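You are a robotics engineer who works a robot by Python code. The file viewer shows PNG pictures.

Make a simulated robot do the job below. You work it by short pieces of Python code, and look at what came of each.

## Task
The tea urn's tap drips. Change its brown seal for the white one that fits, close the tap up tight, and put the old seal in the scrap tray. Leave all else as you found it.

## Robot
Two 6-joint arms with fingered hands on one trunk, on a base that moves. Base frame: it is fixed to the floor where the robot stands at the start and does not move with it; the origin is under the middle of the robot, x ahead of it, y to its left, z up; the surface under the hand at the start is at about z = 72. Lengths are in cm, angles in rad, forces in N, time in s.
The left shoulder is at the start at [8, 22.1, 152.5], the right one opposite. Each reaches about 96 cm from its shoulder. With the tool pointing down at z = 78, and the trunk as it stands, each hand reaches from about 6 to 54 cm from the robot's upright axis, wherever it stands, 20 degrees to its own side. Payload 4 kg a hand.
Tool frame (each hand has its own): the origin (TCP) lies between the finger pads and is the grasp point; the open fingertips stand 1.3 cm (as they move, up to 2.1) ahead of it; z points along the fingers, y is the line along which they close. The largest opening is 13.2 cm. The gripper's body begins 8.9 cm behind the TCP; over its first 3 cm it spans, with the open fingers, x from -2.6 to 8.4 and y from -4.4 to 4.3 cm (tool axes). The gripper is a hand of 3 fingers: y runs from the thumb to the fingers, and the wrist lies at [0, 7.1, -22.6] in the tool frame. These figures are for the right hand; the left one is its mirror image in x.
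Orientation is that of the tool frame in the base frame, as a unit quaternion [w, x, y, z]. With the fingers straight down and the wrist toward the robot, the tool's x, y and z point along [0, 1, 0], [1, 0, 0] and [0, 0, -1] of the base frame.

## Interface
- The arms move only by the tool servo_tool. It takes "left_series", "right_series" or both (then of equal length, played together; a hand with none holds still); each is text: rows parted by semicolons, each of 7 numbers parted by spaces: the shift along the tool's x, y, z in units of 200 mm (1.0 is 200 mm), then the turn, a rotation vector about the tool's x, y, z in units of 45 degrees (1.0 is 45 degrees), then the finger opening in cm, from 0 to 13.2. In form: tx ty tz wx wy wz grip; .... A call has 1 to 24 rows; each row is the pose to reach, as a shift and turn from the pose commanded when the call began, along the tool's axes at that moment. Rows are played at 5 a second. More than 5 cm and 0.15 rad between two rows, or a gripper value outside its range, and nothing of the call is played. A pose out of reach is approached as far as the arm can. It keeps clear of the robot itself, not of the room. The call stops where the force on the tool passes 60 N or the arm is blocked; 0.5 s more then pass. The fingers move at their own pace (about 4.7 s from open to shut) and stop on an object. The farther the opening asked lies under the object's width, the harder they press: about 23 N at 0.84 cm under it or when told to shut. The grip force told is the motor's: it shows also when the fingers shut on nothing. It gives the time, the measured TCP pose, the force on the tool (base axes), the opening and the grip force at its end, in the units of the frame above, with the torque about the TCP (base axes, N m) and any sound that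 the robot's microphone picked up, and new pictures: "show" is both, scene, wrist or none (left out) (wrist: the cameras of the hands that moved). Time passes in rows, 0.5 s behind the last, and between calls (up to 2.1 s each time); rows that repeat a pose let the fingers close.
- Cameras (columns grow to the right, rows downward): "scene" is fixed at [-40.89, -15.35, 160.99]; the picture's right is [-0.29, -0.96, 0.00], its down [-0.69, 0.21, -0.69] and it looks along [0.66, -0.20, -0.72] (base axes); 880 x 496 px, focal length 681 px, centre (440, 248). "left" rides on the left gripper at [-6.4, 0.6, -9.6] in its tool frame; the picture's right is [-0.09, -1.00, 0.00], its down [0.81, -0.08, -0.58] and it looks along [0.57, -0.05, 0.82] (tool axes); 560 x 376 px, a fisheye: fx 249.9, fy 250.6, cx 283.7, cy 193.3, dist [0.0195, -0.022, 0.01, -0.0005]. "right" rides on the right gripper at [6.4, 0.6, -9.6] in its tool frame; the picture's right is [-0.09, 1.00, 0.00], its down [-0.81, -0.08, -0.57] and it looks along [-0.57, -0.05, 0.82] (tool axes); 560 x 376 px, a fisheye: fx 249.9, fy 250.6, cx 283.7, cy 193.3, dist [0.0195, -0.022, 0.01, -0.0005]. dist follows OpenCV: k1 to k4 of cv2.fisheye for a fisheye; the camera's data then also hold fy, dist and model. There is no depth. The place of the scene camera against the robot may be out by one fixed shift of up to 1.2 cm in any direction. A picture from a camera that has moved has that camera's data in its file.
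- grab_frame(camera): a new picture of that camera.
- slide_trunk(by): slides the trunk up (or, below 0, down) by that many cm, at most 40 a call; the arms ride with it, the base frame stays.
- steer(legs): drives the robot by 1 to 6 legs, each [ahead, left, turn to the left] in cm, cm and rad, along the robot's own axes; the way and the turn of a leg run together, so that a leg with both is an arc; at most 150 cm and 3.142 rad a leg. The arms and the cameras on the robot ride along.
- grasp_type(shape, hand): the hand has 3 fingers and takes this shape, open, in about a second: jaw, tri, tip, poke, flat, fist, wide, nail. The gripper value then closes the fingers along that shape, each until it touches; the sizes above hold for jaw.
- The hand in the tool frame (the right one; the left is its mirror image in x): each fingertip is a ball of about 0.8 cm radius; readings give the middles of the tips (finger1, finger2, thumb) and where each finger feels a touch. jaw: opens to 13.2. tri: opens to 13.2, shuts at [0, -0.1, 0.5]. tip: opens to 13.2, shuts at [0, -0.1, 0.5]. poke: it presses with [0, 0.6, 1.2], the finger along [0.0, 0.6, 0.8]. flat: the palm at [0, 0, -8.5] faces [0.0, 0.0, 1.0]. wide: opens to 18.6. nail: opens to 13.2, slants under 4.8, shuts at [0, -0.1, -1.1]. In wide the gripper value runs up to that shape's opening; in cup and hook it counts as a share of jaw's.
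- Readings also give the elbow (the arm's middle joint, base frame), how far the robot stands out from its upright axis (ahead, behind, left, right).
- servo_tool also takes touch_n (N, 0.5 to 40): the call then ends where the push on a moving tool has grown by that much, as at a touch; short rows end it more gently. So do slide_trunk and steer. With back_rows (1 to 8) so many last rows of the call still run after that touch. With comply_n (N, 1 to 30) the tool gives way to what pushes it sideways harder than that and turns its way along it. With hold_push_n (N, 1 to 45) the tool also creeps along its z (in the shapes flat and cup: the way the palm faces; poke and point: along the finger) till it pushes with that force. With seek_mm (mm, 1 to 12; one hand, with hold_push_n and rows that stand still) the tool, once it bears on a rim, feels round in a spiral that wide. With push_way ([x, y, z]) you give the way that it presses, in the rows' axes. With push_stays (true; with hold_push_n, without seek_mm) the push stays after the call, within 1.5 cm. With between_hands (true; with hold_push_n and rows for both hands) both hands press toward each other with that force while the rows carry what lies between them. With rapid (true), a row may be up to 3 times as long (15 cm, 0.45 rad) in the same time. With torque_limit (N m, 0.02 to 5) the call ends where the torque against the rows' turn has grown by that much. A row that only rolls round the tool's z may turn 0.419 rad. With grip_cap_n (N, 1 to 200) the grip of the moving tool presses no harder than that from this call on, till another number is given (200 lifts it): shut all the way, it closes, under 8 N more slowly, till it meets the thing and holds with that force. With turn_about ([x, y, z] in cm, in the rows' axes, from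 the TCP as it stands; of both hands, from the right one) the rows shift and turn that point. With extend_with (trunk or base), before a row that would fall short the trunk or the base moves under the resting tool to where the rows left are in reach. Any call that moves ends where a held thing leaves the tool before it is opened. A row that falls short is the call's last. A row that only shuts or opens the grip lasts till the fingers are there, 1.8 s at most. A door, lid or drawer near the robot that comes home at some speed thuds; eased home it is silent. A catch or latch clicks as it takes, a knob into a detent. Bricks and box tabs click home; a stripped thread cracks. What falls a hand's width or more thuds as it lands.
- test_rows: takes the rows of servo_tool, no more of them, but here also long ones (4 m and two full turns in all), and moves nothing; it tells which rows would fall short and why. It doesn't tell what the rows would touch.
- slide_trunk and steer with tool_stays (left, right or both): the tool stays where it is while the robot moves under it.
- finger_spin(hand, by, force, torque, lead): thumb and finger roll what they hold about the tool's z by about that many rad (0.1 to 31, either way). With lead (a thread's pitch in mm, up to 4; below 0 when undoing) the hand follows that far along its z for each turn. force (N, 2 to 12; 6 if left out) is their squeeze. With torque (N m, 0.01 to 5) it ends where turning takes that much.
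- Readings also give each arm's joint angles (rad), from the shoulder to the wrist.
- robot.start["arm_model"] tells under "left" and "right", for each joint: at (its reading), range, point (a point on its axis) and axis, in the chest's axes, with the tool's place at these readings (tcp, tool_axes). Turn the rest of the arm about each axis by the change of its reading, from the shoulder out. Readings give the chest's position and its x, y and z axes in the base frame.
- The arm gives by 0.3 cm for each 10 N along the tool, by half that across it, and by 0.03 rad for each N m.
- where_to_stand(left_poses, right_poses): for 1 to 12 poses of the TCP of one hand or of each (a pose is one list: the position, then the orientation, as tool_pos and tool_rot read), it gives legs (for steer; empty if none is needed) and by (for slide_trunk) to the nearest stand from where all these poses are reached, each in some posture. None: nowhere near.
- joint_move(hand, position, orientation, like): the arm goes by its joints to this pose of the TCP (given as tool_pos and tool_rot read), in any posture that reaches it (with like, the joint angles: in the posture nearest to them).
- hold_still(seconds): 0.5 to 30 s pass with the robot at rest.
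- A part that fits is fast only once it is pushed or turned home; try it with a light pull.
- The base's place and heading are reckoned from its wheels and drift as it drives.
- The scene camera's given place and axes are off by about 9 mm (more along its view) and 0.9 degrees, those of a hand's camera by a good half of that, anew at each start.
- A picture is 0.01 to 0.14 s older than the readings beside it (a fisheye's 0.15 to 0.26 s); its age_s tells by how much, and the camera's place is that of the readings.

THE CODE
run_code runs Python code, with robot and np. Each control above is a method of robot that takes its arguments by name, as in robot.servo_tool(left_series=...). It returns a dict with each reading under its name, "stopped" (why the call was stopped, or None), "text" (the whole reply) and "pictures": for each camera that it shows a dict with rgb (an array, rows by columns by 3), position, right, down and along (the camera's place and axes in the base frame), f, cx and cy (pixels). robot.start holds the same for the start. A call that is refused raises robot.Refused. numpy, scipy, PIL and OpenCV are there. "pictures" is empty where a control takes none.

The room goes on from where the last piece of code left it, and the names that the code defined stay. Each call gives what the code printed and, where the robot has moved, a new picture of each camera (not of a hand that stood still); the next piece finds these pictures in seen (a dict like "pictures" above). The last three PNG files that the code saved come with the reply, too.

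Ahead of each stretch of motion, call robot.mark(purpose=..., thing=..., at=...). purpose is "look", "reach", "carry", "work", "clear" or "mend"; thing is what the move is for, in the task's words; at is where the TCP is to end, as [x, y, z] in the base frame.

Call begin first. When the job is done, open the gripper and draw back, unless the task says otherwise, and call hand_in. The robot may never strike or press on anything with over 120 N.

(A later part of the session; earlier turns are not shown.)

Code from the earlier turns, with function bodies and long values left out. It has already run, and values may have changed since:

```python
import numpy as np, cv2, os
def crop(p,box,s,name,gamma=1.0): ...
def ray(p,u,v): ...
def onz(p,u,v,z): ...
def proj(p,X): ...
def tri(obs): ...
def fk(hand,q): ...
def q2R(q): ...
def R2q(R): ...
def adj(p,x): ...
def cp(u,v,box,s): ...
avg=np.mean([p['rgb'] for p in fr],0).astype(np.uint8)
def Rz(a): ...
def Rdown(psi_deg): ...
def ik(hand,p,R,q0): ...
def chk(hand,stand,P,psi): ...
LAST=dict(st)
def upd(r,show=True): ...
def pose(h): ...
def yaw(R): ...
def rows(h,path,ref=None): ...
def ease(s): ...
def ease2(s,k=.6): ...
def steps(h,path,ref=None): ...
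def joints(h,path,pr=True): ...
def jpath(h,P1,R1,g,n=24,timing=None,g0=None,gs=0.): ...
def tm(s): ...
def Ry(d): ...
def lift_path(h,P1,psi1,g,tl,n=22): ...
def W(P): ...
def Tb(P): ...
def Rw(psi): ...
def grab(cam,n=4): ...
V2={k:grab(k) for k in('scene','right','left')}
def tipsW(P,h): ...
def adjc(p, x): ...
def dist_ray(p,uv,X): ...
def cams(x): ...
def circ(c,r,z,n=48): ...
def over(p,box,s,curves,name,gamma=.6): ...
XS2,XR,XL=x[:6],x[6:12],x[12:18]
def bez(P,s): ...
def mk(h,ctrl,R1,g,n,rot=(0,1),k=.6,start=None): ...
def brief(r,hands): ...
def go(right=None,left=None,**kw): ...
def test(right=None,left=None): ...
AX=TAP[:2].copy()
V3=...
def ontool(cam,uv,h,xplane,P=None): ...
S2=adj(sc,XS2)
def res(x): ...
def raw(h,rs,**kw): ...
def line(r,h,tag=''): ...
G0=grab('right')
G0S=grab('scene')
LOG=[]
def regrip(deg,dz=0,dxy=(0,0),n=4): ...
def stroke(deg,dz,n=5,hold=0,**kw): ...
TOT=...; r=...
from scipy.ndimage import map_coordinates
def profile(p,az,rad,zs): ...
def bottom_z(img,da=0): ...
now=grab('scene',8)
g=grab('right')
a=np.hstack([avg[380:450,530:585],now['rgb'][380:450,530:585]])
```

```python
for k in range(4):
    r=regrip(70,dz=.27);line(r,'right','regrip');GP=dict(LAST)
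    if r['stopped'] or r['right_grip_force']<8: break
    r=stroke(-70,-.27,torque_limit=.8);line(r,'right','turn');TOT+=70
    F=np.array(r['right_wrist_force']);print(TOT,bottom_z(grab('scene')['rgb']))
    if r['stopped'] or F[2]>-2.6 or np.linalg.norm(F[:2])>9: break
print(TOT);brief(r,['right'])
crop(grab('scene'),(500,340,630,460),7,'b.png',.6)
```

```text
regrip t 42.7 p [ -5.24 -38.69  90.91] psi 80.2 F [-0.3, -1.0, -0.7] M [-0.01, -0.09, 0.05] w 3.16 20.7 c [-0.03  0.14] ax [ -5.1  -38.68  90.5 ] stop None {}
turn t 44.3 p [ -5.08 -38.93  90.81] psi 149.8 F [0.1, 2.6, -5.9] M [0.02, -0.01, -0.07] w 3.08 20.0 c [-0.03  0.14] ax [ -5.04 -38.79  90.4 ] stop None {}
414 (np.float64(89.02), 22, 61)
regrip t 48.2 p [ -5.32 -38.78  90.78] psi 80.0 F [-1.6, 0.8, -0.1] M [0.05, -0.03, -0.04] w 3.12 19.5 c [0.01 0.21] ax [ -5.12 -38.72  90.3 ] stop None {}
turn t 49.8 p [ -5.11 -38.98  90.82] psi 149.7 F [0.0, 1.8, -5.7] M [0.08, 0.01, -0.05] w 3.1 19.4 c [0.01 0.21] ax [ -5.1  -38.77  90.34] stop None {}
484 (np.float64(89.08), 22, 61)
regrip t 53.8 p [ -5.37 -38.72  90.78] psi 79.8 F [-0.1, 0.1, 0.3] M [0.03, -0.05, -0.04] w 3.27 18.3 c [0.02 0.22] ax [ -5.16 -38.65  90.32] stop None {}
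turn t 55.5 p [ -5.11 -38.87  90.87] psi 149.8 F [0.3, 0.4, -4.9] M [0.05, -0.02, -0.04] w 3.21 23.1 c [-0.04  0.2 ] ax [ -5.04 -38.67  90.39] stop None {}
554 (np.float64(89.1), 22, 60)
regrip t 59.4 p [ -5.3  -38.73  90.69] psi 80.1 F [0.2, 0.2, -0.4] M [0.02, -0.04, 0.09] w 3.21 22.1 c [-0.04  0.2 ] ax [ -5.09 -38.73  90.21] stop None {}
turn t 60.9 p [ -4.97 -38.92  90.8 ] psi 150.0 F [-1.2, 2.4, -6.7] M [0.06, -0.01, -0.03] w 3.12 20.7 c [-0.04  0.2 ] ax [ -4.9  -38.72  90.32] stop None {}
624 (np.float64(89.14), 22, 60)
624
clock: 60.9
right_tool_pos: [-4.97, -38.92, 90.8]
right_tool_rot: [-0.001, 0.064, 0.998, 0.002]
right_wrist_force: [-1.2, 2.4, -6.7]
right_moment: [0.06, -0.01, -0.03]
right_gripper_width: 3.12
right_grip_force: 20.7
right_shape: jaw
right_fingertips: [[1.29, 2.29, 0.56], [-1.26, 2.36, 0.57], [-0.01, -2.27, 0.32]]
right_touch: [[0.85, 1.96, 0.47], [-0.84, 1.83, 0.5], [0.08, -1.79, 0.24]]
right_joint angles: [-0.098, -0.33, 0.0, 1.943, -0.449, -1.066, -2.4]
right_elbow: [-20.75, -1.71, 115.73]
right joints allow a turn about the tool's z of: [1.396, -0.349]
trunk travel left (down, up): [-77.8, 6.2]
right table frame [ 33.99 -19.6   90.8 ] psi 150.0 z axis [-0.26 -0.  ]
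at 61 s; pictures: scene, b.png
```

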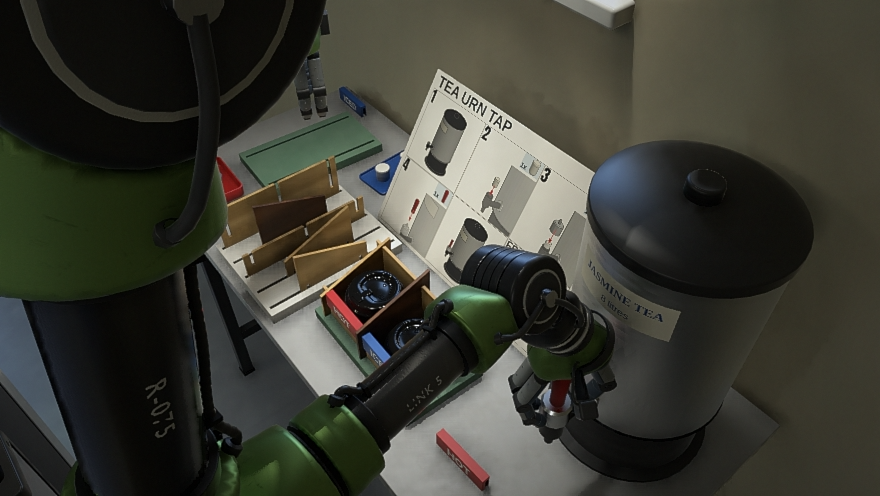

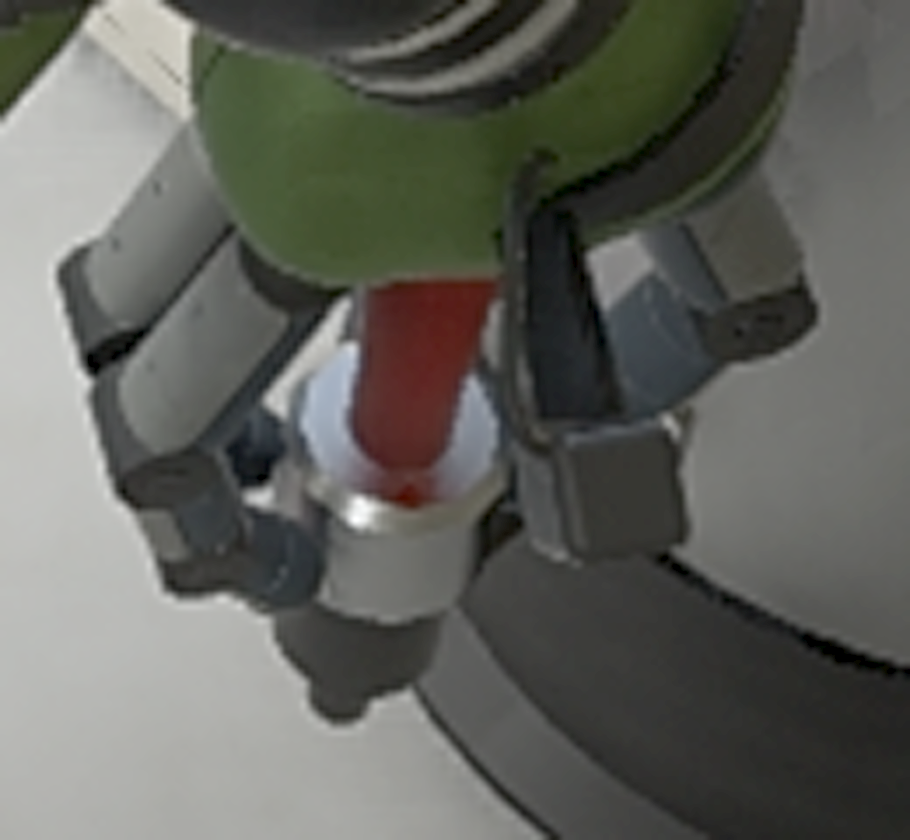

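```python
zb=[]
for k in range(5):
    r=regrip(70,dz=.22);line(r,'right','regrip');GP=dict(LAST)
    if r['stopped'] or r['right_grip_force']<8: break
    r=stroke(-70,-.27,torque_limit=.8);line(r,'right','turn');TOT+=70
    F=np.array(r['right_wrist_force']);zb.append(bottom_z(grab('scene')['rgb'])[0]);print(TOT,zb[-1])
    if r['stopped'] or F[2]>-2.8 or np.linalg.norm(F[:2])>9 or (len(zb)>2 and zb[-1]-zb[-3]<.02): break
print(TOT);brief(r,['right'])
crop(grab('scene'),(500,340,630,460),7,'b.png',.6)
```

```text
regrip t 64.9 p [ -5.25 -38.74  90.8 ] psi 79.8 F [-2.2, -0.8, -0.2] M [0.04, -0.05, 0.0] w 3.27 22.9 c [-0.04  0.13] ax [ -5.11 -38.75  90.41] stop None {}
turn t 66.5 p [ -5.14 -38.85  91.04] psi 149.6 F [0.1, 0.8, -6.0] M [0.05, 0.0, -0.06] w 3.25 22.7 c [-0.04  0.2 ] ax [ -5.07 -38.66  90.64] stop None {}
694 89.2
regrip t 70.4 p [ -5.28 -38.79  90.86] psi 80.0 F [-1.5, 1.2, -0.5] M [-0.04, -0.08, -0.05] w 3.08 13.7 c [-0.04  0.2 ] ax [ -5.08 -38.78  90.46] stop None {}
turn t 72.0 p [ -5.11 -38.91  91.01] psi 149.8 F [-1.2, 0.4, -5.7] M [0.02, -0.02, -0.01] w 3.01 17.3 c [-0.04  0.17] ax [ -5.05 -38.75  90.55] stop None {}
764 89.24
regrip t 76.1 p [ -5.28 -38.76  90.91] psi 80.2 F [-1.1, 0.1, 1.0] M [0.02, -0.05, 0.03] w 3.18 21.5 c [0.11 0.12] ax [ -5.18 -38.62  90.46] stop None {}
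turn t 77.7 p [ -5.12 -38.99  91.03] psi 149.7 F [-1.1, -0.6, -3.3] M [0.04, 0.01, -0.01] w 3.14 20.8 c [0.11 0.12] ax [ -5.21 -38.85  90.58] stop None {}
834 89.26
regrip t 81.0 p [ -5.27 -38.74  90.92] psi 80.0 F [-1.3, -0.4, -0.1] M [0.0, -0.1, 0.06] w 3.22 22.3 c [0.06 0.19] ax [ -5.1  -38.64  90.48] stop None {}
turn t 82.6 p [ -5.07 -38.84  90.85] psi 149.7 F [-0.7, 2.1, -5.5] M [0.02, 0.02, -0.02] w 3.2 22.1 c [0.06 0.19] ax [ -5.1  -38.65  90.41] stop None {}
904 89.3
regrip t 86.4 p [ -5.41 -38.71  90.96] psi 80.0 F [-0.3, 0.5, 0.4] M [0.02, -0.07, -0.05] w 3.33 22.8 c [-0.08  0.3 ] ax [ -5.1  -38.72  90.54] stop None {}
turn t 88.0 p [ -5.12 -38.92  91.13] psi 149.8 F [-2.6, -0.6, -5.7] M [0.04, -0.02, -0.03] w 3.29 23.3 c [-0.08  0.3 ] ax [ -5.   -38.63  90.71] stop None {}
974 89.32
974
clock: 88.0
right_tool_pos: [-5.12, -38.92, 91.13]
right_tool_rot: [-0.002, 0.065, 0.998, 0.002]
right_wrist_force: [-2.6, -0.6, -5.7]
right_moment: [0.04, -0.02, -0.03]
right_gripper_width: 3.29
right_grip_force: 23.3
right_shape: jaw
right_fingertips: [[1.24, 2.42, 0.45], [-1.17, 2.55, 0.5], [-0.02, -2.2, 0.3]]
right_touch: [[0.96, 1.85, 0.54], [-0.75, 2.2, 0.45], [-0.11, -1.58, 0.37]]
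right_joint angles: [-0.098, -0.328, 0.0, 1.948, -0.45, -1.075, -2.4]
right_elbow: [-20.91, -1.96, 115.7]
right joints allow a turn about the tool's z of: [1.396, -0.349]
trunk travel left (down, up): [-77.8, 6.2]
right table frame [ 33.93 -19.74  91.13] psi 149.8 z axis [-0.31 -0.1 ]
at 88 s; pictures: scene, b.png
```

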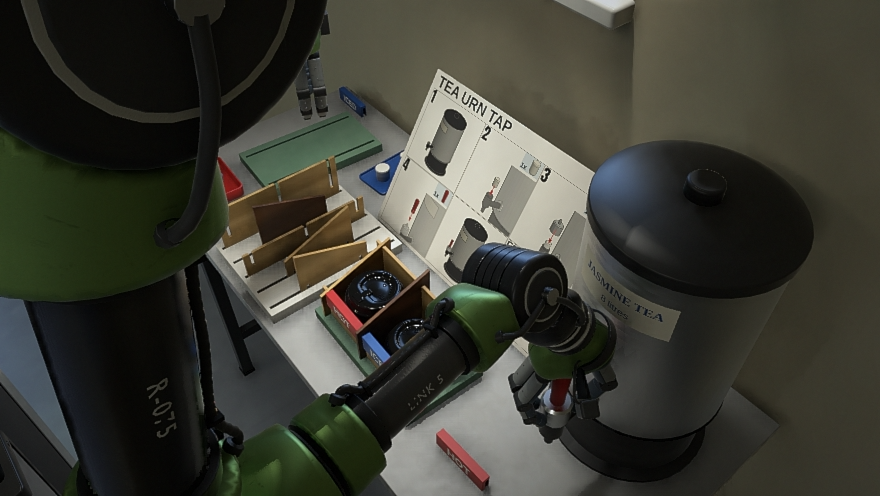

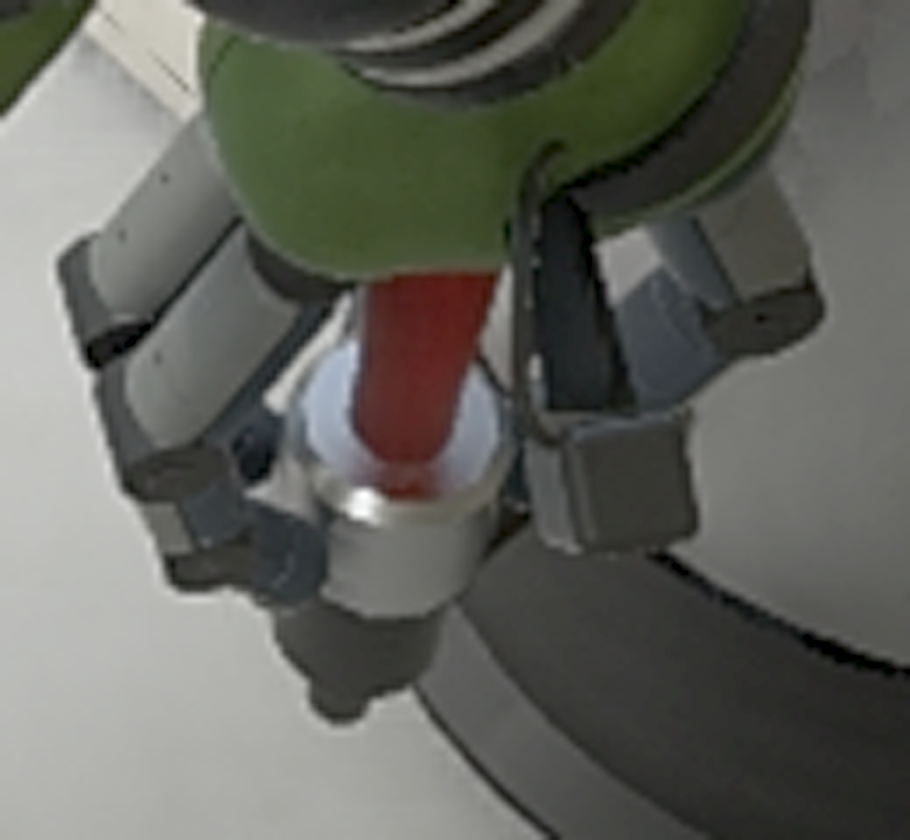

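```python
for k in range(5):
    r=regrip(70,dz=.22);line(r,'right','regrip');GP=dict(LAST);GPIC=grab('right',2)
    if r['stopped'] or r['right_grip_force']<8: break
    r=stroke(-70,-.27,torque_limit=.8);line(r,'right','turn');TOT+=70
    F=np.array(r['right_wrist_force']);zb.append(bottom_z(grab('scene')['rgb'])[0]);print(TOT,zb[-1]);LOG.append((TOT,dict(LAST),grab('right',2)))
    if r['stopped'] or F[2]>-2.8 or np.linalg.norm(F[:2])>9 or (len(zb)>2 and zb[-1]-zb[-3]<.02): break
print(TOT);brief(r,['right'])
crop(grab('scene'),(500,340,630,460),7,'b.png',.6)
```

```text
regrip t 92.2 p [ -5.41 -38.76  91.05] psi 80.1 F [-1.5, -0.2, -0.2] M [-0.04, -0.02, 0.01] w 3.23 18.5 c [0.05 0.24] ax [ -5.19 -38.66  90.63] stop None {}
turn t 93.8 p [ -5.18 -38.86  91.12] psi 149.7 F [-2.0, -0.1, -8.1] M [0.0, 0.02, -0.02] w 3.17 20.9 c [-0.05  0.21] ax [ -5.1  -38.65  90.69] stop None {}
1044 89.36
regrip t 98.2 p [ -5.15 -38.81  91.06] psi 79.9 F [-0.1, -0.6, 0.0] M [0.04, -0.04, 0.07] w 3.23 15.7 c [0.04 0.12] ax [ -5.05 -38.74  90.66] stop None {}
turn t 99.9 p [ -5.13 -39.03  91.48] psi 149.8 F [0.6, -0.7, -0.5] M [0.0, -0.03, -0.01] w 3.31 16.3 c [0.04 0.12] ax [ -5.16 -38.91  91.08] stop None {}
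1114 90.02
1114
clock: 99.9
right_tool_pos: [-5.13, -39.03, 91.48]
right_tool_rot: [0.001, 0.065, 0.998, 0.002]
right_wrist_force: [0.6, -0.7, -0.5]
right_moment: [0.0, -0.03, -0.01]
right_gripper_width: 3.31
right_grip_force: 16.3
right_shape: jaw
right_fingertips: [[1.14, 2.37, 0.48], [-1.24, 2.27, 0.41], [-0.04, -2.39, 0.31]]
right_touch: [[0.76, 1.93, 0.46], [-1.01, 1.78, 0.54], [0.11, -1.76, 0.31]]
right_joint angles: [-0.098, -0.326, 0.0, 1.96, -0.445, -1.084, -2.407]
right_elbow: [-20.91, -1.62, 115.77]
right joints allow a turn about the tool's z of: [1.396, -0.349]
trunk travel left (down, up): [-77.8, 6.2]
right table frame [ 34.03 -19.79  91.48] psi 149.8 z axis [-0.15  0.2 ]
at 100 s; pictures: scene, right, b.png
```

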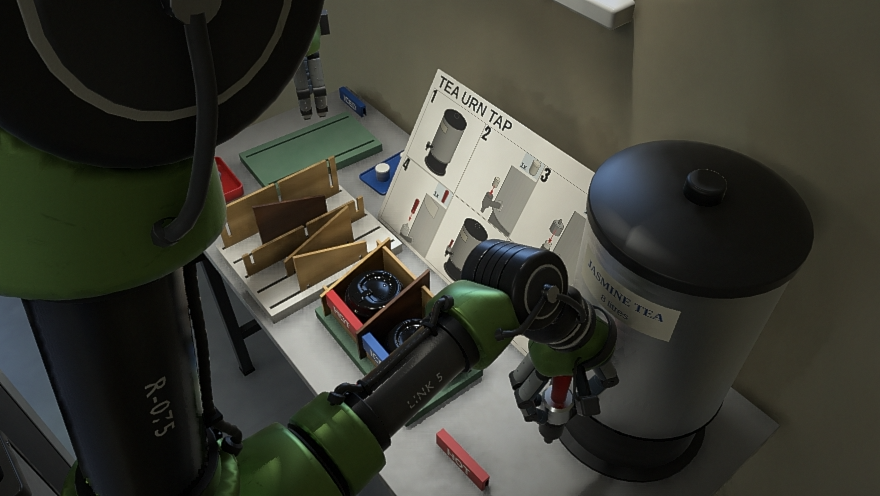

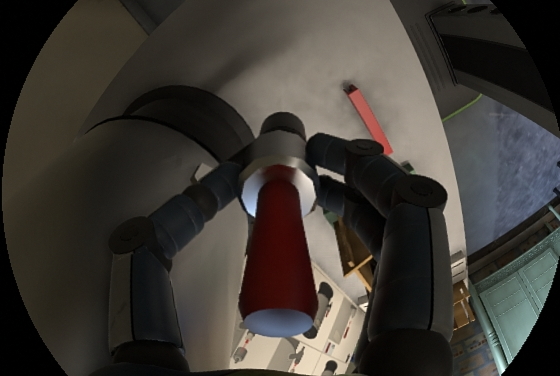

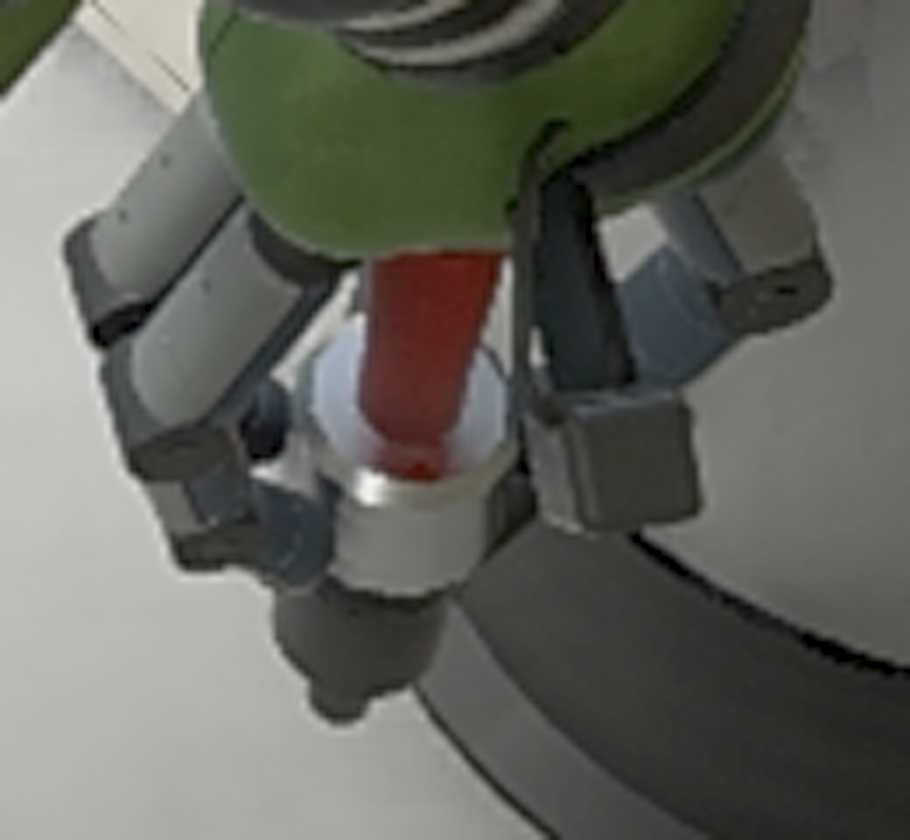

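```python
OFF=dict(LAST);OFFPIC=LOG[-1][2]
p,R=pose('right')
robot.mark(purpose='carry',thing="the tap's bonnet",at=list(p+[0,0,4.5]))
rs=[[0,.1*min(1,3*e),-4.5*e,0,0,0,2.0] for e in[ease2(i/7,.7) for i in range(1,8)]]
r=raw('right',rs);brief(r,['right'])
V4={k:grab(k) for k in('scene','right','left')};P4=dict(LAST)
crop(V4['scene'],(500,340,630,460),7,'b.png',.6);crop(V4['right'],(210,50,350,350),3.5,'a.png',.55);crop(V4['left'],(0,180,70,250),13,'c.png',.6)
print(Tb(onz(adjc(V2['right'],XR),105,107,0)))
```

```text
clock: 101.7
right_tool_pos: [-5.04, -38.91, 95.93]
right_tool_rot: [0.001, 0.066, 0.998, 0.003]
right_wrist_force: [-0.8, -0.2, -0.5]
right_moment: [-0.03, 0.01, -0.01]
right_gripper_width: 3.31
right_grip_force: 16.4
right_shape: jaw
right_fingertips: [[1.2, 2.17, 0.51], [-1.24, 2.27, 0.41], [-0.04, -2.39, 0.31]]
right_touch: [[0.88, 1.78, 0.54], [-0.96, 1.89, 0.42], [-0.03, -1.8, 0.24]]
right_joint angles: [-0.099, -0.328, 0.0, 2.089, -0.421, -1.203, -2.464]
right_elbow: [-20.91, -1.62, 115.77]
right joints allow a turn about the tool's z of: [1.222, -0.349]
trunk travel left (down, up): [-77.8, 6.2]
right table frame [ 33.95 -19.67  95.93] psi 149.7 z axis [-0.26  0.26]
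[  70.77 -118.15    0.  ]
at 102 s; pictures: scene, right, b.png, a.png, c.png
```

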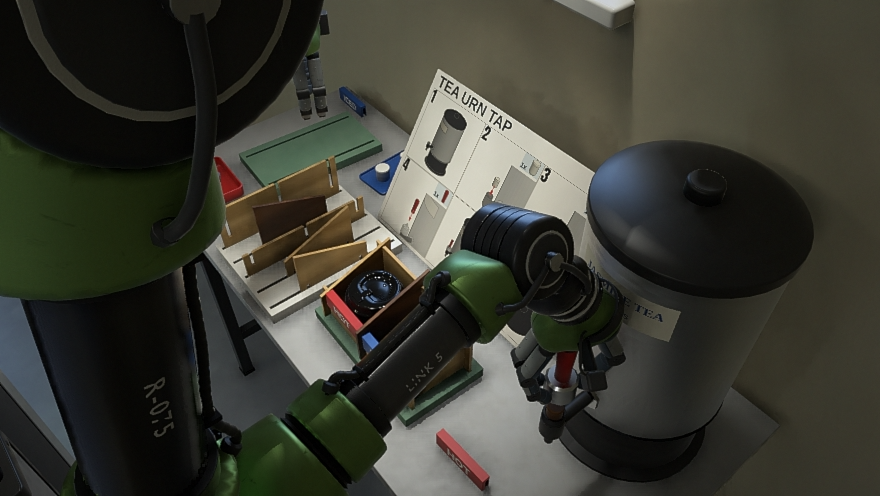

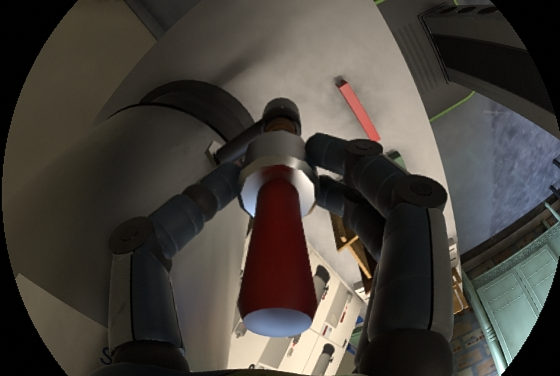

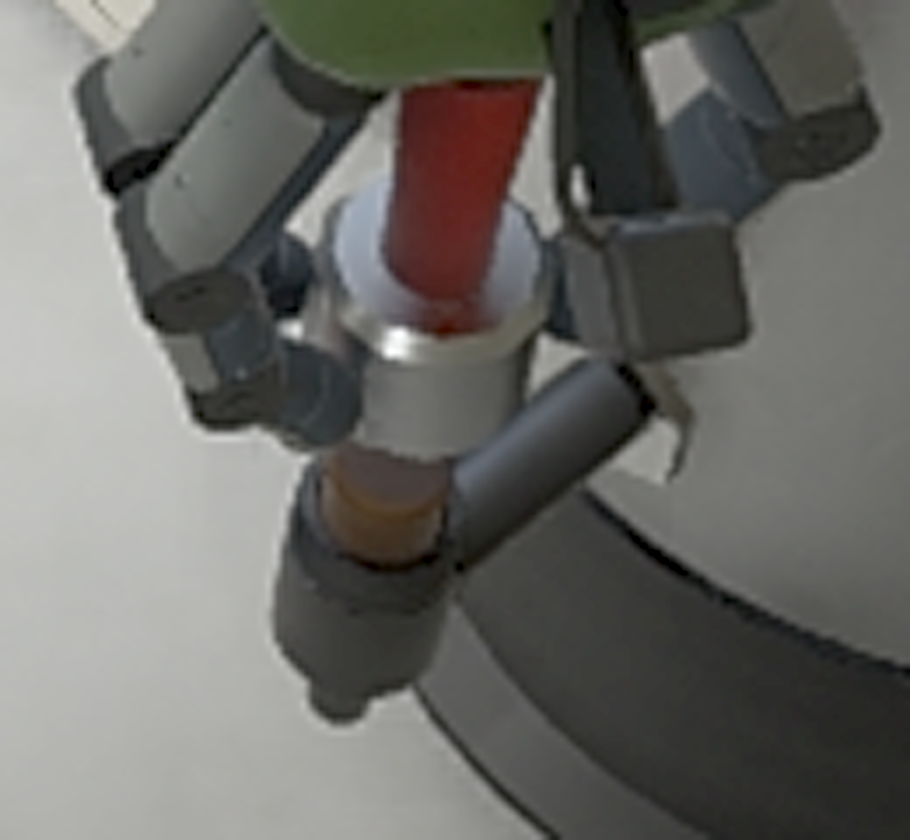

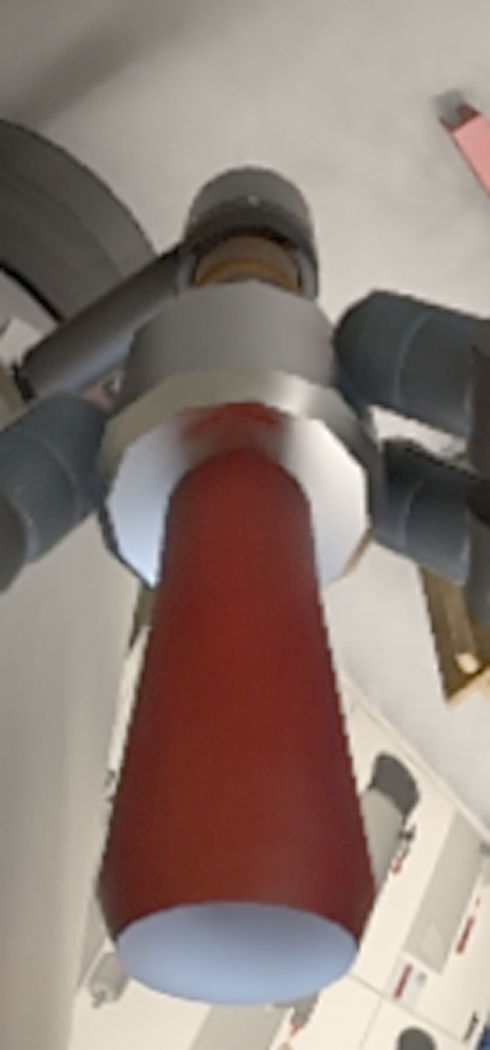

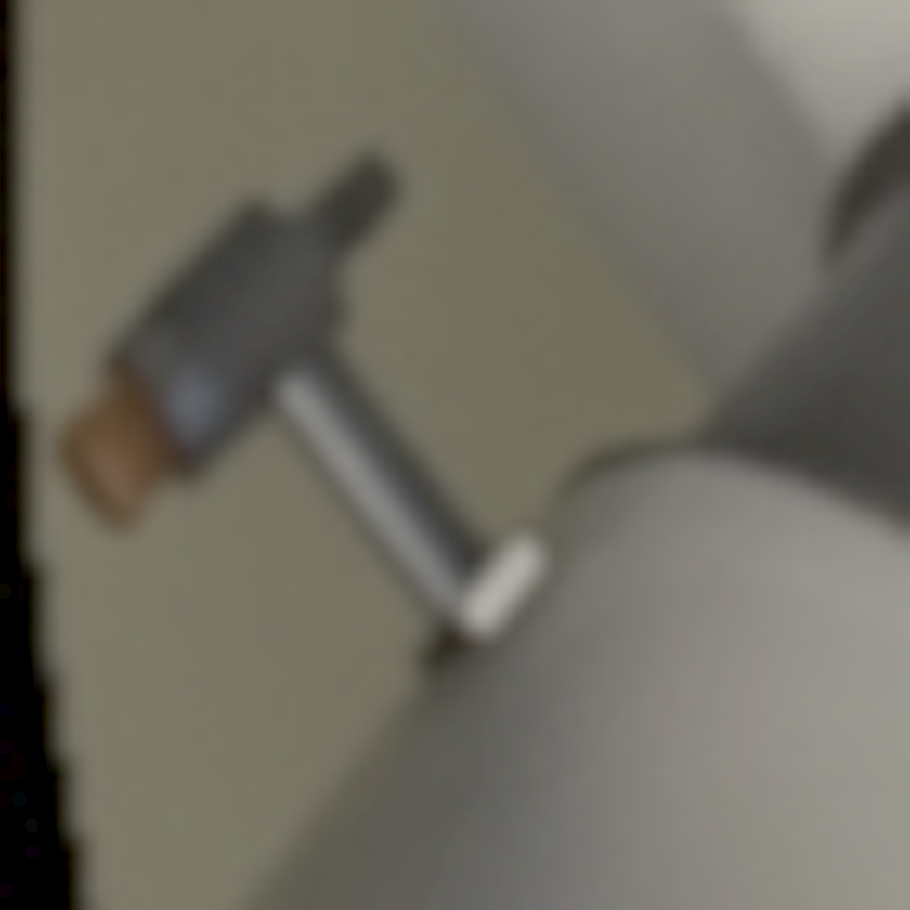

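```python
AX=np.array([-5.07,-38.72]);AT=Tb(np.r_[AX,0])[:2];print(AT)
PARK=W([13,-43,97])
pr=mk('right',[W([24,-24,97]),PARK],Rw(97),2.0,15,rot=(0,.9));pr+=[pr[-1]]*7
RL=Rw(-122);PL1=np.r_[AX,95.0]-RL@[0,.2,0]
pl=mk('left',[W([31,10,102]),W([32,-17,101]),PL1],RL,4.0,22,k=.8)
j=joints('right',pr,False);print(j[[3,7,10,14]]);print(joints('left',pl,False)[-1])
if test(right=pr,left=pl):
    robot.mark(purpose='reach',thing="the brown seal",at=list(np.r_[AX,91.3]))
    r=go(right=pr,left=pl)
    V5={k:grab(k) for k in('scene','right','left')};P5=dict(LAST)
    cv_=[circ(AX,1.05,91.3,24),circ(AX,1.4,89.8,24)]
    over(adjc(V5['left'],XL),(200,90,380,230),7,cv_,'a.png');q=dict(S2);q['rgb']=V5['scene']['rgb'];over(q,(500,340,630,460),7,cv_,'b.png')
```

```text
[ 33.76 -19.62]
[[ -10.54  -35.07   96.45   -1.    -26.    125.    -28.    -71.   -134.      0.  ]
 [ -20.38  -31.33   96.85   20.    -33.    130.    -28.    -68.   -134.      0.  ]
 [ -27.98  -29.62   96.97   42.    -33.    130.    -24.    -65.   -141.      0.  ]
 [ -34.65  -28.59   97.     59.    -28.    128.    -17.    -63.   -153.      0.  ]]
[  -4.87  -38.75   95.    -61.     35.     51.    -36.   -104.    -65.      0.  ]
(np.float64(2.76), 0.089)
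(np.float64(3.74), 0.009)
left hand would fall short: row 13, 14, 15, 16, 17, 22 (row 13: joint 5 at its end (1 is at the shoulder); short by 2.5 cm and 0.0 rad; no clear posture reaches the last pose from here; it does with the base -10.0 cm ahead and 0.0 to the left and the trunk moved by -15.0; with extend_with the robot looks for a place from which the rows are in reach)
right hand would fall short: row 7, 8, 9, 10, 11, 12, 13, 14, 15, 16, 17, 18, 19, 20, 21, 22 (row 7: the arm would meet the robot's body; short by 0.4 cm and 0.017 rad; another posture of the arm reaches the last pose; with extend_with the robot looks for a place from which the rows are in reach)
left fingertips at the last pose, as now bent (base frame): [[-7.6, -37.1, 94.3], [-8.0, -39.4, 94.3], [-1.7, -39.3, 94.5]]
right fingertips at the last pose, as now bent (base frame): [[-33.4, -26.5, 96.5], [-32.1, -28.5, 96.5], [-36.8, -29.8, 96.7]]
at 102 s; pictures: scene
```

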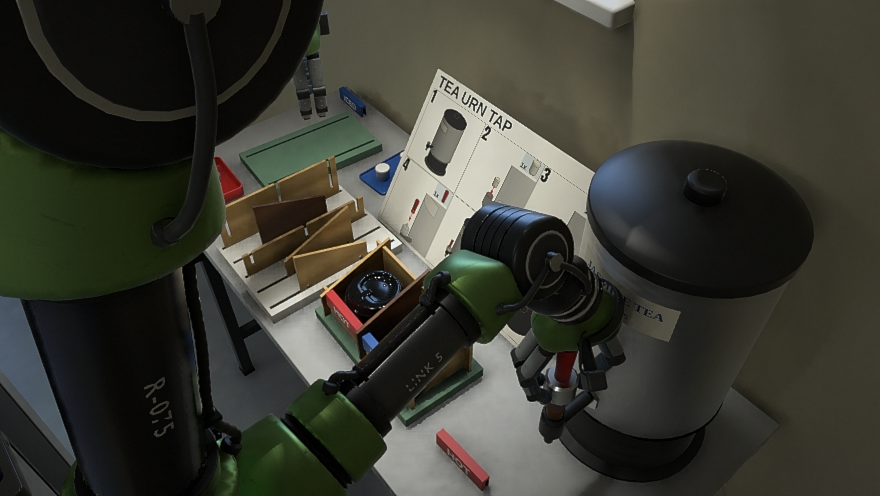

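```python
PARK=W([22,-53,96.5])
pr=mk('right',[W([28,-26,96.5]),PARK],Rw(97),2.0,15,rot=(0,.9));pr+=[pr[-1]]*7
RL=Rw(-128);PL1=np.r_[AX,94.7]-RL@[0,.2,0]
pl=mk('left',[W([33,15,95.5]),W([31,-12,97]),PL1],RL,4.0,22,k=.8,rot=(0,.5))
j=joints('right',pr,False);print(j[[3,7,10,14]]);print(joints('left',pl,False)[[8,11,14,17,21]])
if test(right=pr,left=pl):
    robot.mark(purpose='reach',thing="the brown seal",at=list(np.r_[AX,91.3]))
    r=go(right=pr,left=pl)
    V5={k:grab(k) for k in('scene','right','left')};P5=dict(LAST)
    cv_=[circ(AX,1.05,91.3,24),circ(AX,1.4,89.8,24)]
    over(adjc(V5['left'],XL),(200,90,380,230),7,cv_,'a.png');q=dict(S2);q['rgb']=V5['scene']['rgb'];over(q,(500,340,630,460),7,cv_,'b.png')
```

```text
[[ -12.48  -37.76   96.24    6.    -23.    123.    -24.    -68.   -141.      0.  ]
 [ -24.28  -38.36   96.44   30.    -21.    122.    -22.    -67.   -145.      0.  ]
 [ -32.94  -39.5    96.49   45.    -15.    117.    -22.    -69.   -146.      0.  ]
 [ -40.4   -40.75   96.5    55.     -7.    110.    -19.    -68.   -150.      0.  ]]
[[  28.5   -25.37   98.01  -27.     -8.    114.    -40.    -97.   -106.      0.  ]
 [  17.99  -28.46   96.95  -43.     -1.    105.    -41.   -103.    -96.      0.  ]
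 [   8.07  -31.95   96.27  -54.     10.     90.    -41.   -108.    -85.      0.  ]
 [   0.19  -35.45   95.66  -59.     22.     73.    -39.   -107.    -77.      0.  ]
 [  -4.88  -38.77   94.7   -61.     33.     53.    -37.   -101.    -70.      0.  ]]
(np.float64(3.09), 0.089)
(np.float64(3.69), 0.031)
left hand would fall short: row 18 (row 18: the arm would meet the other arm; short by 0.8 cm and 0.0 rad; no clear posture reaches the last pose from here; it does with the base -10.0 cm ahead and 0.0 to the left and the trunk moved by -15.0; with extend_with the robot looks for a place from which the rows are in reach)
right hand would fall short: row 6, 7, 8, 9, 10, 11, 12, 13, 14, 15, 16, 17, 18 (row 6: the arm would meet the robot's body; short by 1.1 cm and 0.035 rad; another posture of the arm reaches the last pose; with extend_with the robot looks for a place from which the rows are in reach)
left fingertips at the last pose, as now bent (base frame): [[-7.5, -36.8, 94.0], [-8.1, -39.1, 94.0], [-1.8, -39.6, 94.2]]
right fingertips at the last pose, as now bent (base frame): [[-39.1, -38.7, 96.1], [-37.8, -40.7, 96.1], [-42.5, -42.0, 96.3]]
at 102 s; pictures: scene
```

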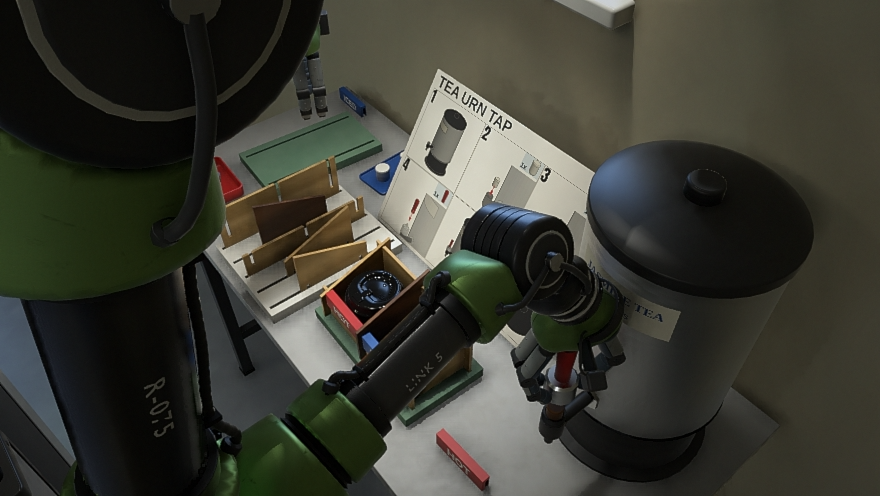

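```python
PARK=W([27,-52,96.])
pr=mk('right',[W([32.5,-25,96.]),W([33,-39,96.]),PARK],Rw(92),2.0,15,rot=(0,.5));pr+=[pr[-1]]*7
j=joints('right',pr,False);print(j[[3,5,7,10,14]])
if steps('right',pr)[1]>.148:
    pr=mk('right',[W([32.5,-25,96.]),W([33,-39,96.]),PARK],Rw(92),2.0,17,rot=(0,.55));pr+=[pr[-1]]*5
if test(right=pr,left=pl):
    robot.mark(purpose='reach',thing="the brown seal",at=list(np.r_[AX,91.3]))
    r=go(right=pr,left=pl)
    V5={k:grab(k) for k in('scene','right','left')};P5=dict(LAST)
    cv_=[circ(AX,1.05,91.3,24),circ(AX,1.4,89.8,24)]
    over(adjc(V5['left'],XL),(200,90,380,230),7,cv_,'a.png');q=dict(S2);q['rgb']=V5['scene']['rgb'];over(q,(500,340,630,460),7,cv_,'b.png')
```

```text
[[ -11.85  -40.66   95.98    5.    -17.    118.    -31.    -76.   -128.      0.  ]
 [ -16.94  -42.13   95.99   13.    -14.    115.    -35.    -82.   -120.      0.  ]
 [ -22.49  -43.49   96.     22.    -10.    112.    -36.    -85.   -116.      0.  ]
 [ -30.52  -44.75   96.     36.     -7.    109.    -32.    -78.   -127.      0.  ]
 [ -37.55  -44.98   96.     47.     -3.    105.    -27.    -72.   -137.      0.  ]]
(np.float64(2.54), 0.14)
(np.float64(3.69), 0.031)
every row is in reach
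left fingertips at the last pose, as now bent (base frame): [[-7.5, -36.8, 94.0], [-8.1, -39.1, 94.0], [-1.8, -39.6, 94.2]]
right fingertips at the last pose, as now bent (base frame): [[-36.0, -43.0, 95.6], [-34.9, -45.2, 95.6], [-39.7, -46.1, 95.8]]
clock: 107.3
left_tool_pos: [-4.95, -38.77, 94.53]
left_tool_rot: [0.001, -0.606, 0.796, -0.001]
left_wrist_force: [0.8, -0.2, 1.2]
left_moment: [0.02, -0.01, -0.01]
left_gripper_width: 3.93
left_grip_force: 0.1
left_shape: jaw
left_fingertips: [[-1.2, 2.83, 0.45], [1.15, 2.74, 0.51], [0.0, -2.85, 0.42]]
left_joint angles: [-1.075, 0.565, 0.0, 0.951, -0.651, -1.782, -1.223]
left_elbow: [9.51, -9.85, 122.7]
right_tool_pos: [-37.55, -45.08, 96.19]
right_tool_rot: [-0.002, 0.538, 0.843, -0.002]
right_wrist_force: [-0.1, 0.5, -0.6]
right_moment: [-0.01, -0.01, 0.0]
right_gripper_width: 3.22
right_grip_force: 16.4
right_shape: jaw
right_fingertips: [[1.2, 2.17, 0.51], [-1.16, 2.2, 0.44], [-0.1, -2.51, 0.43]]
right_touch: [[0.85, 1.71, 0.5], [-0.89, 1.68, 0.44], [-0.05, -1.79, 0.38]]
right_joint angles: [0.817, -0.065, 0.0, 1.861, -0.469, -1.264, -2.395]
right_elbow: [-17.21, -10.27, 115.17]
left joints allow a turn about the tool's z of: [1.745, -4.189]
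right joints allow a turn about the tool's z of: [1.222, -0.349]
trunk travel left (down, up): [-77.8, 6.2]
right table frame [ 27.1  -52.04  96.19] psi 92.2 z axis [-0.06 -0.32]
left table frame [ 33.86 -19.53  94.53] psi -128.1 z axis [0.08 0.14]
at 107 s; pictures: scene, right, left, a.png, b.png
```

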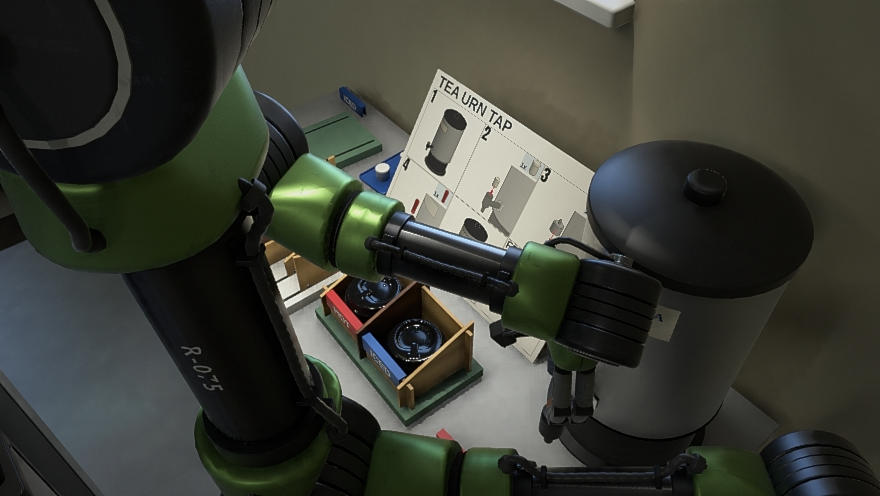

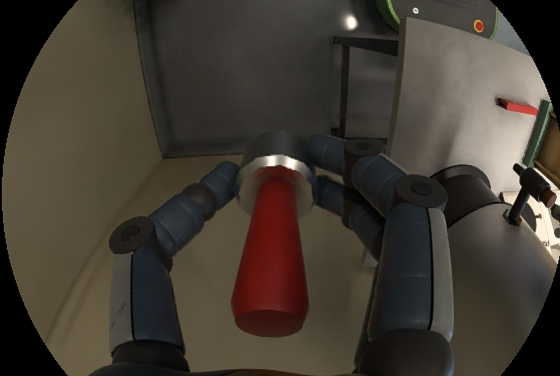

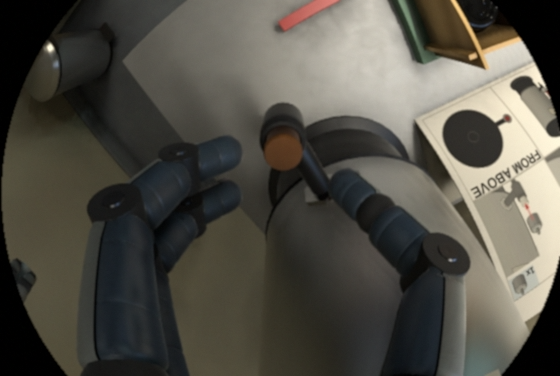

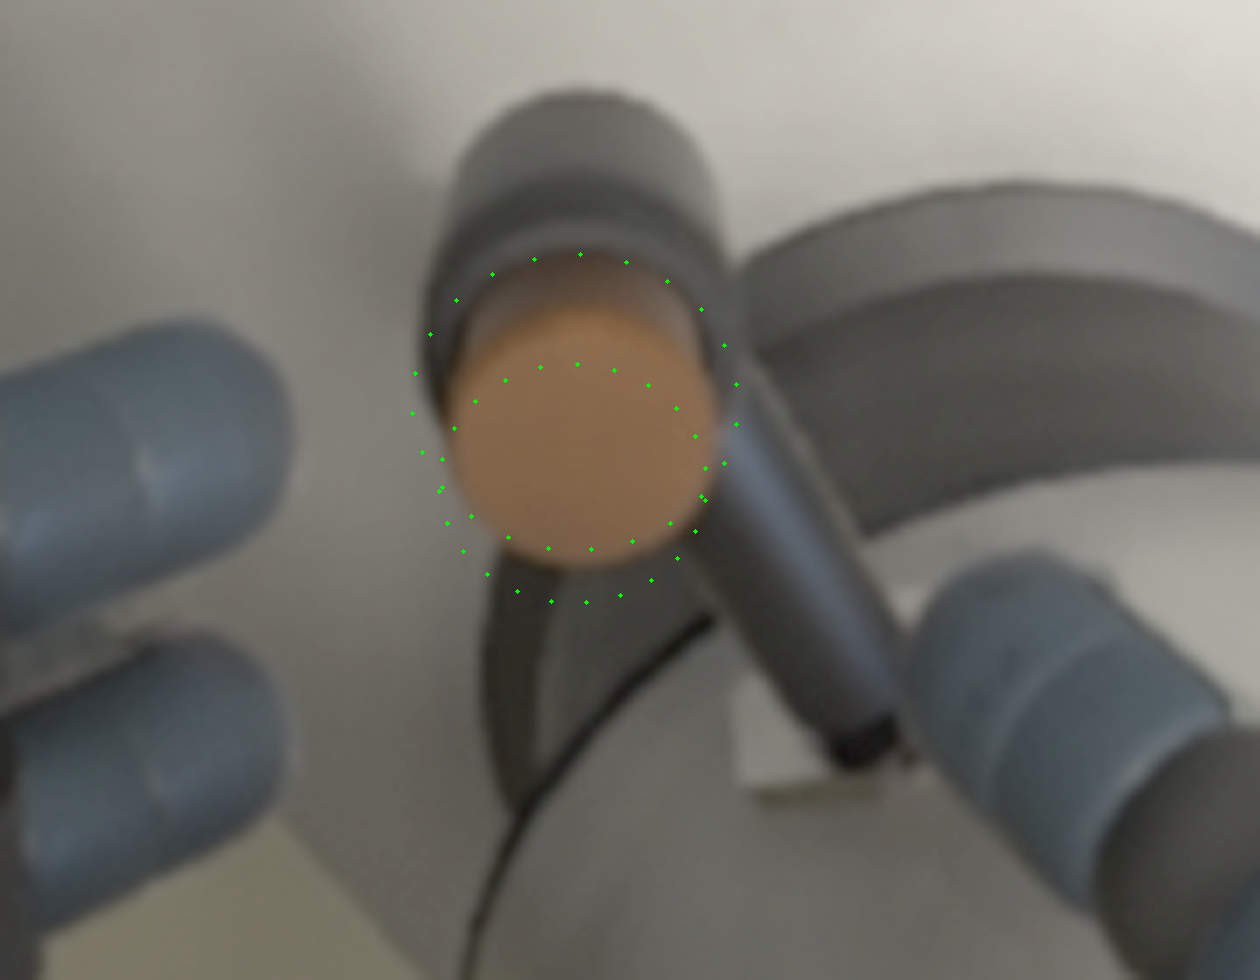

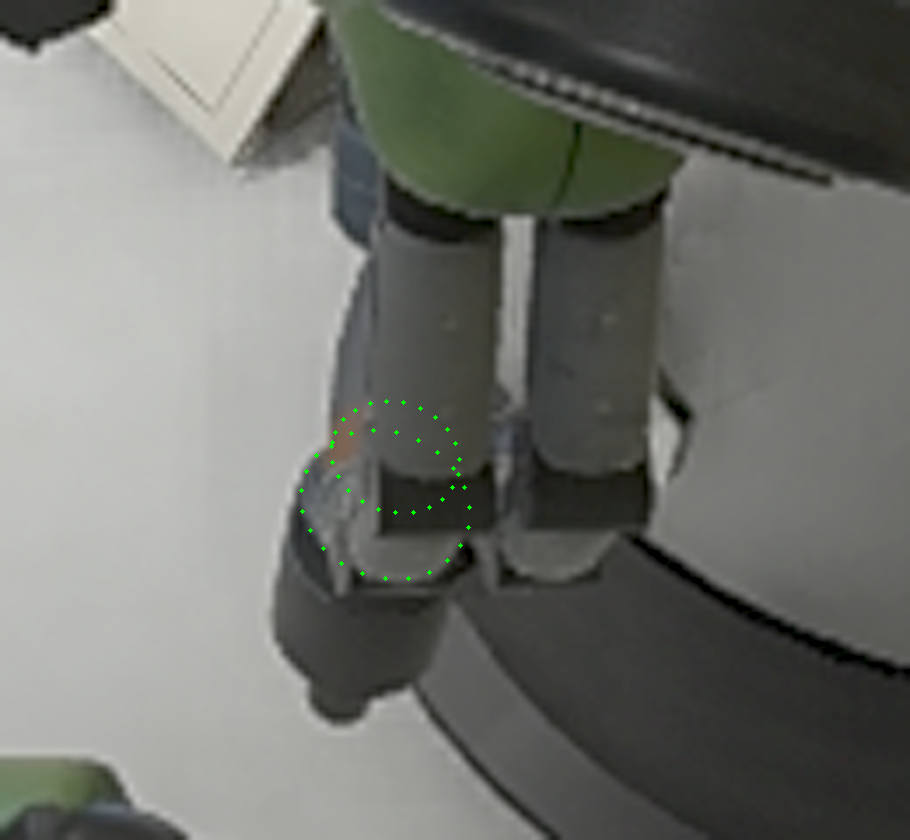

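```python
cl=adjc(V5['left'],XL);cr=adjc(V5['right'],XR)
over(cr,(495,150,560,235),13,cv_,'a.png')
q=dict(S2);q['rgb']=V4['scene']['rgb'];over(q,(530,385,585,450),14,cv_,'b.png')
p,R=pose('left')
for cam in(cl,V5['left']):
  for z in(90.8,91.0,91.2):
    X=onz(cam,*cp(583,447,(200,90),7),z);print(z,X,R.T@(X-p))
print(proj(S2,tipsW(P5,'left')),(proj(S2,tipsW(P5,'left'))-[500,340]+.5)*7)
def ball(cam,T,r=.8):
    d=T-cam['position'];d/=np.linalg.norm(d);a=np.cross(d,[.3,.2,1]);a/=np.linalg.norm(a);b=np.cross(d,a)
    return np.array([T+r*(np.cos(t)*a+np.sin(t)*b) for t in np.linspace(0,6.28,24)])
over(cl,(190,110,380,230),7,[ball(cl,T) for T in tipsW(P5,'left')],'c.png')
```

```text
90.8 [ -4.98 -38.62  90.8 ] [-0.14  0.08  3.73]
91.0 [ -4.96 -38.53  91.  ] [-0.23  0.08  3.53]
91.2 [ -4.94 -38.43  91.2 ] [-0.33  0.09  3.33]
90.8 [ -4.9 -38.8  90.8] [ 0.02 -0.04  3.73]
91.0 [ -4.89 -38.71  91.  ] [-0.08 -0.04  3.53]
91.2 [ -4.87 -38.61  91.2 ] [-0.17 -0.03  3.33]
[[551.65 413.34]
 [572.79 412.33]
 [555.22 369.19]] [[365.02 516.9 ]
 [513.02 509.78]
 [390.06 207.81]]
at 107 s; pictures: a.png, b.png, c.png
```

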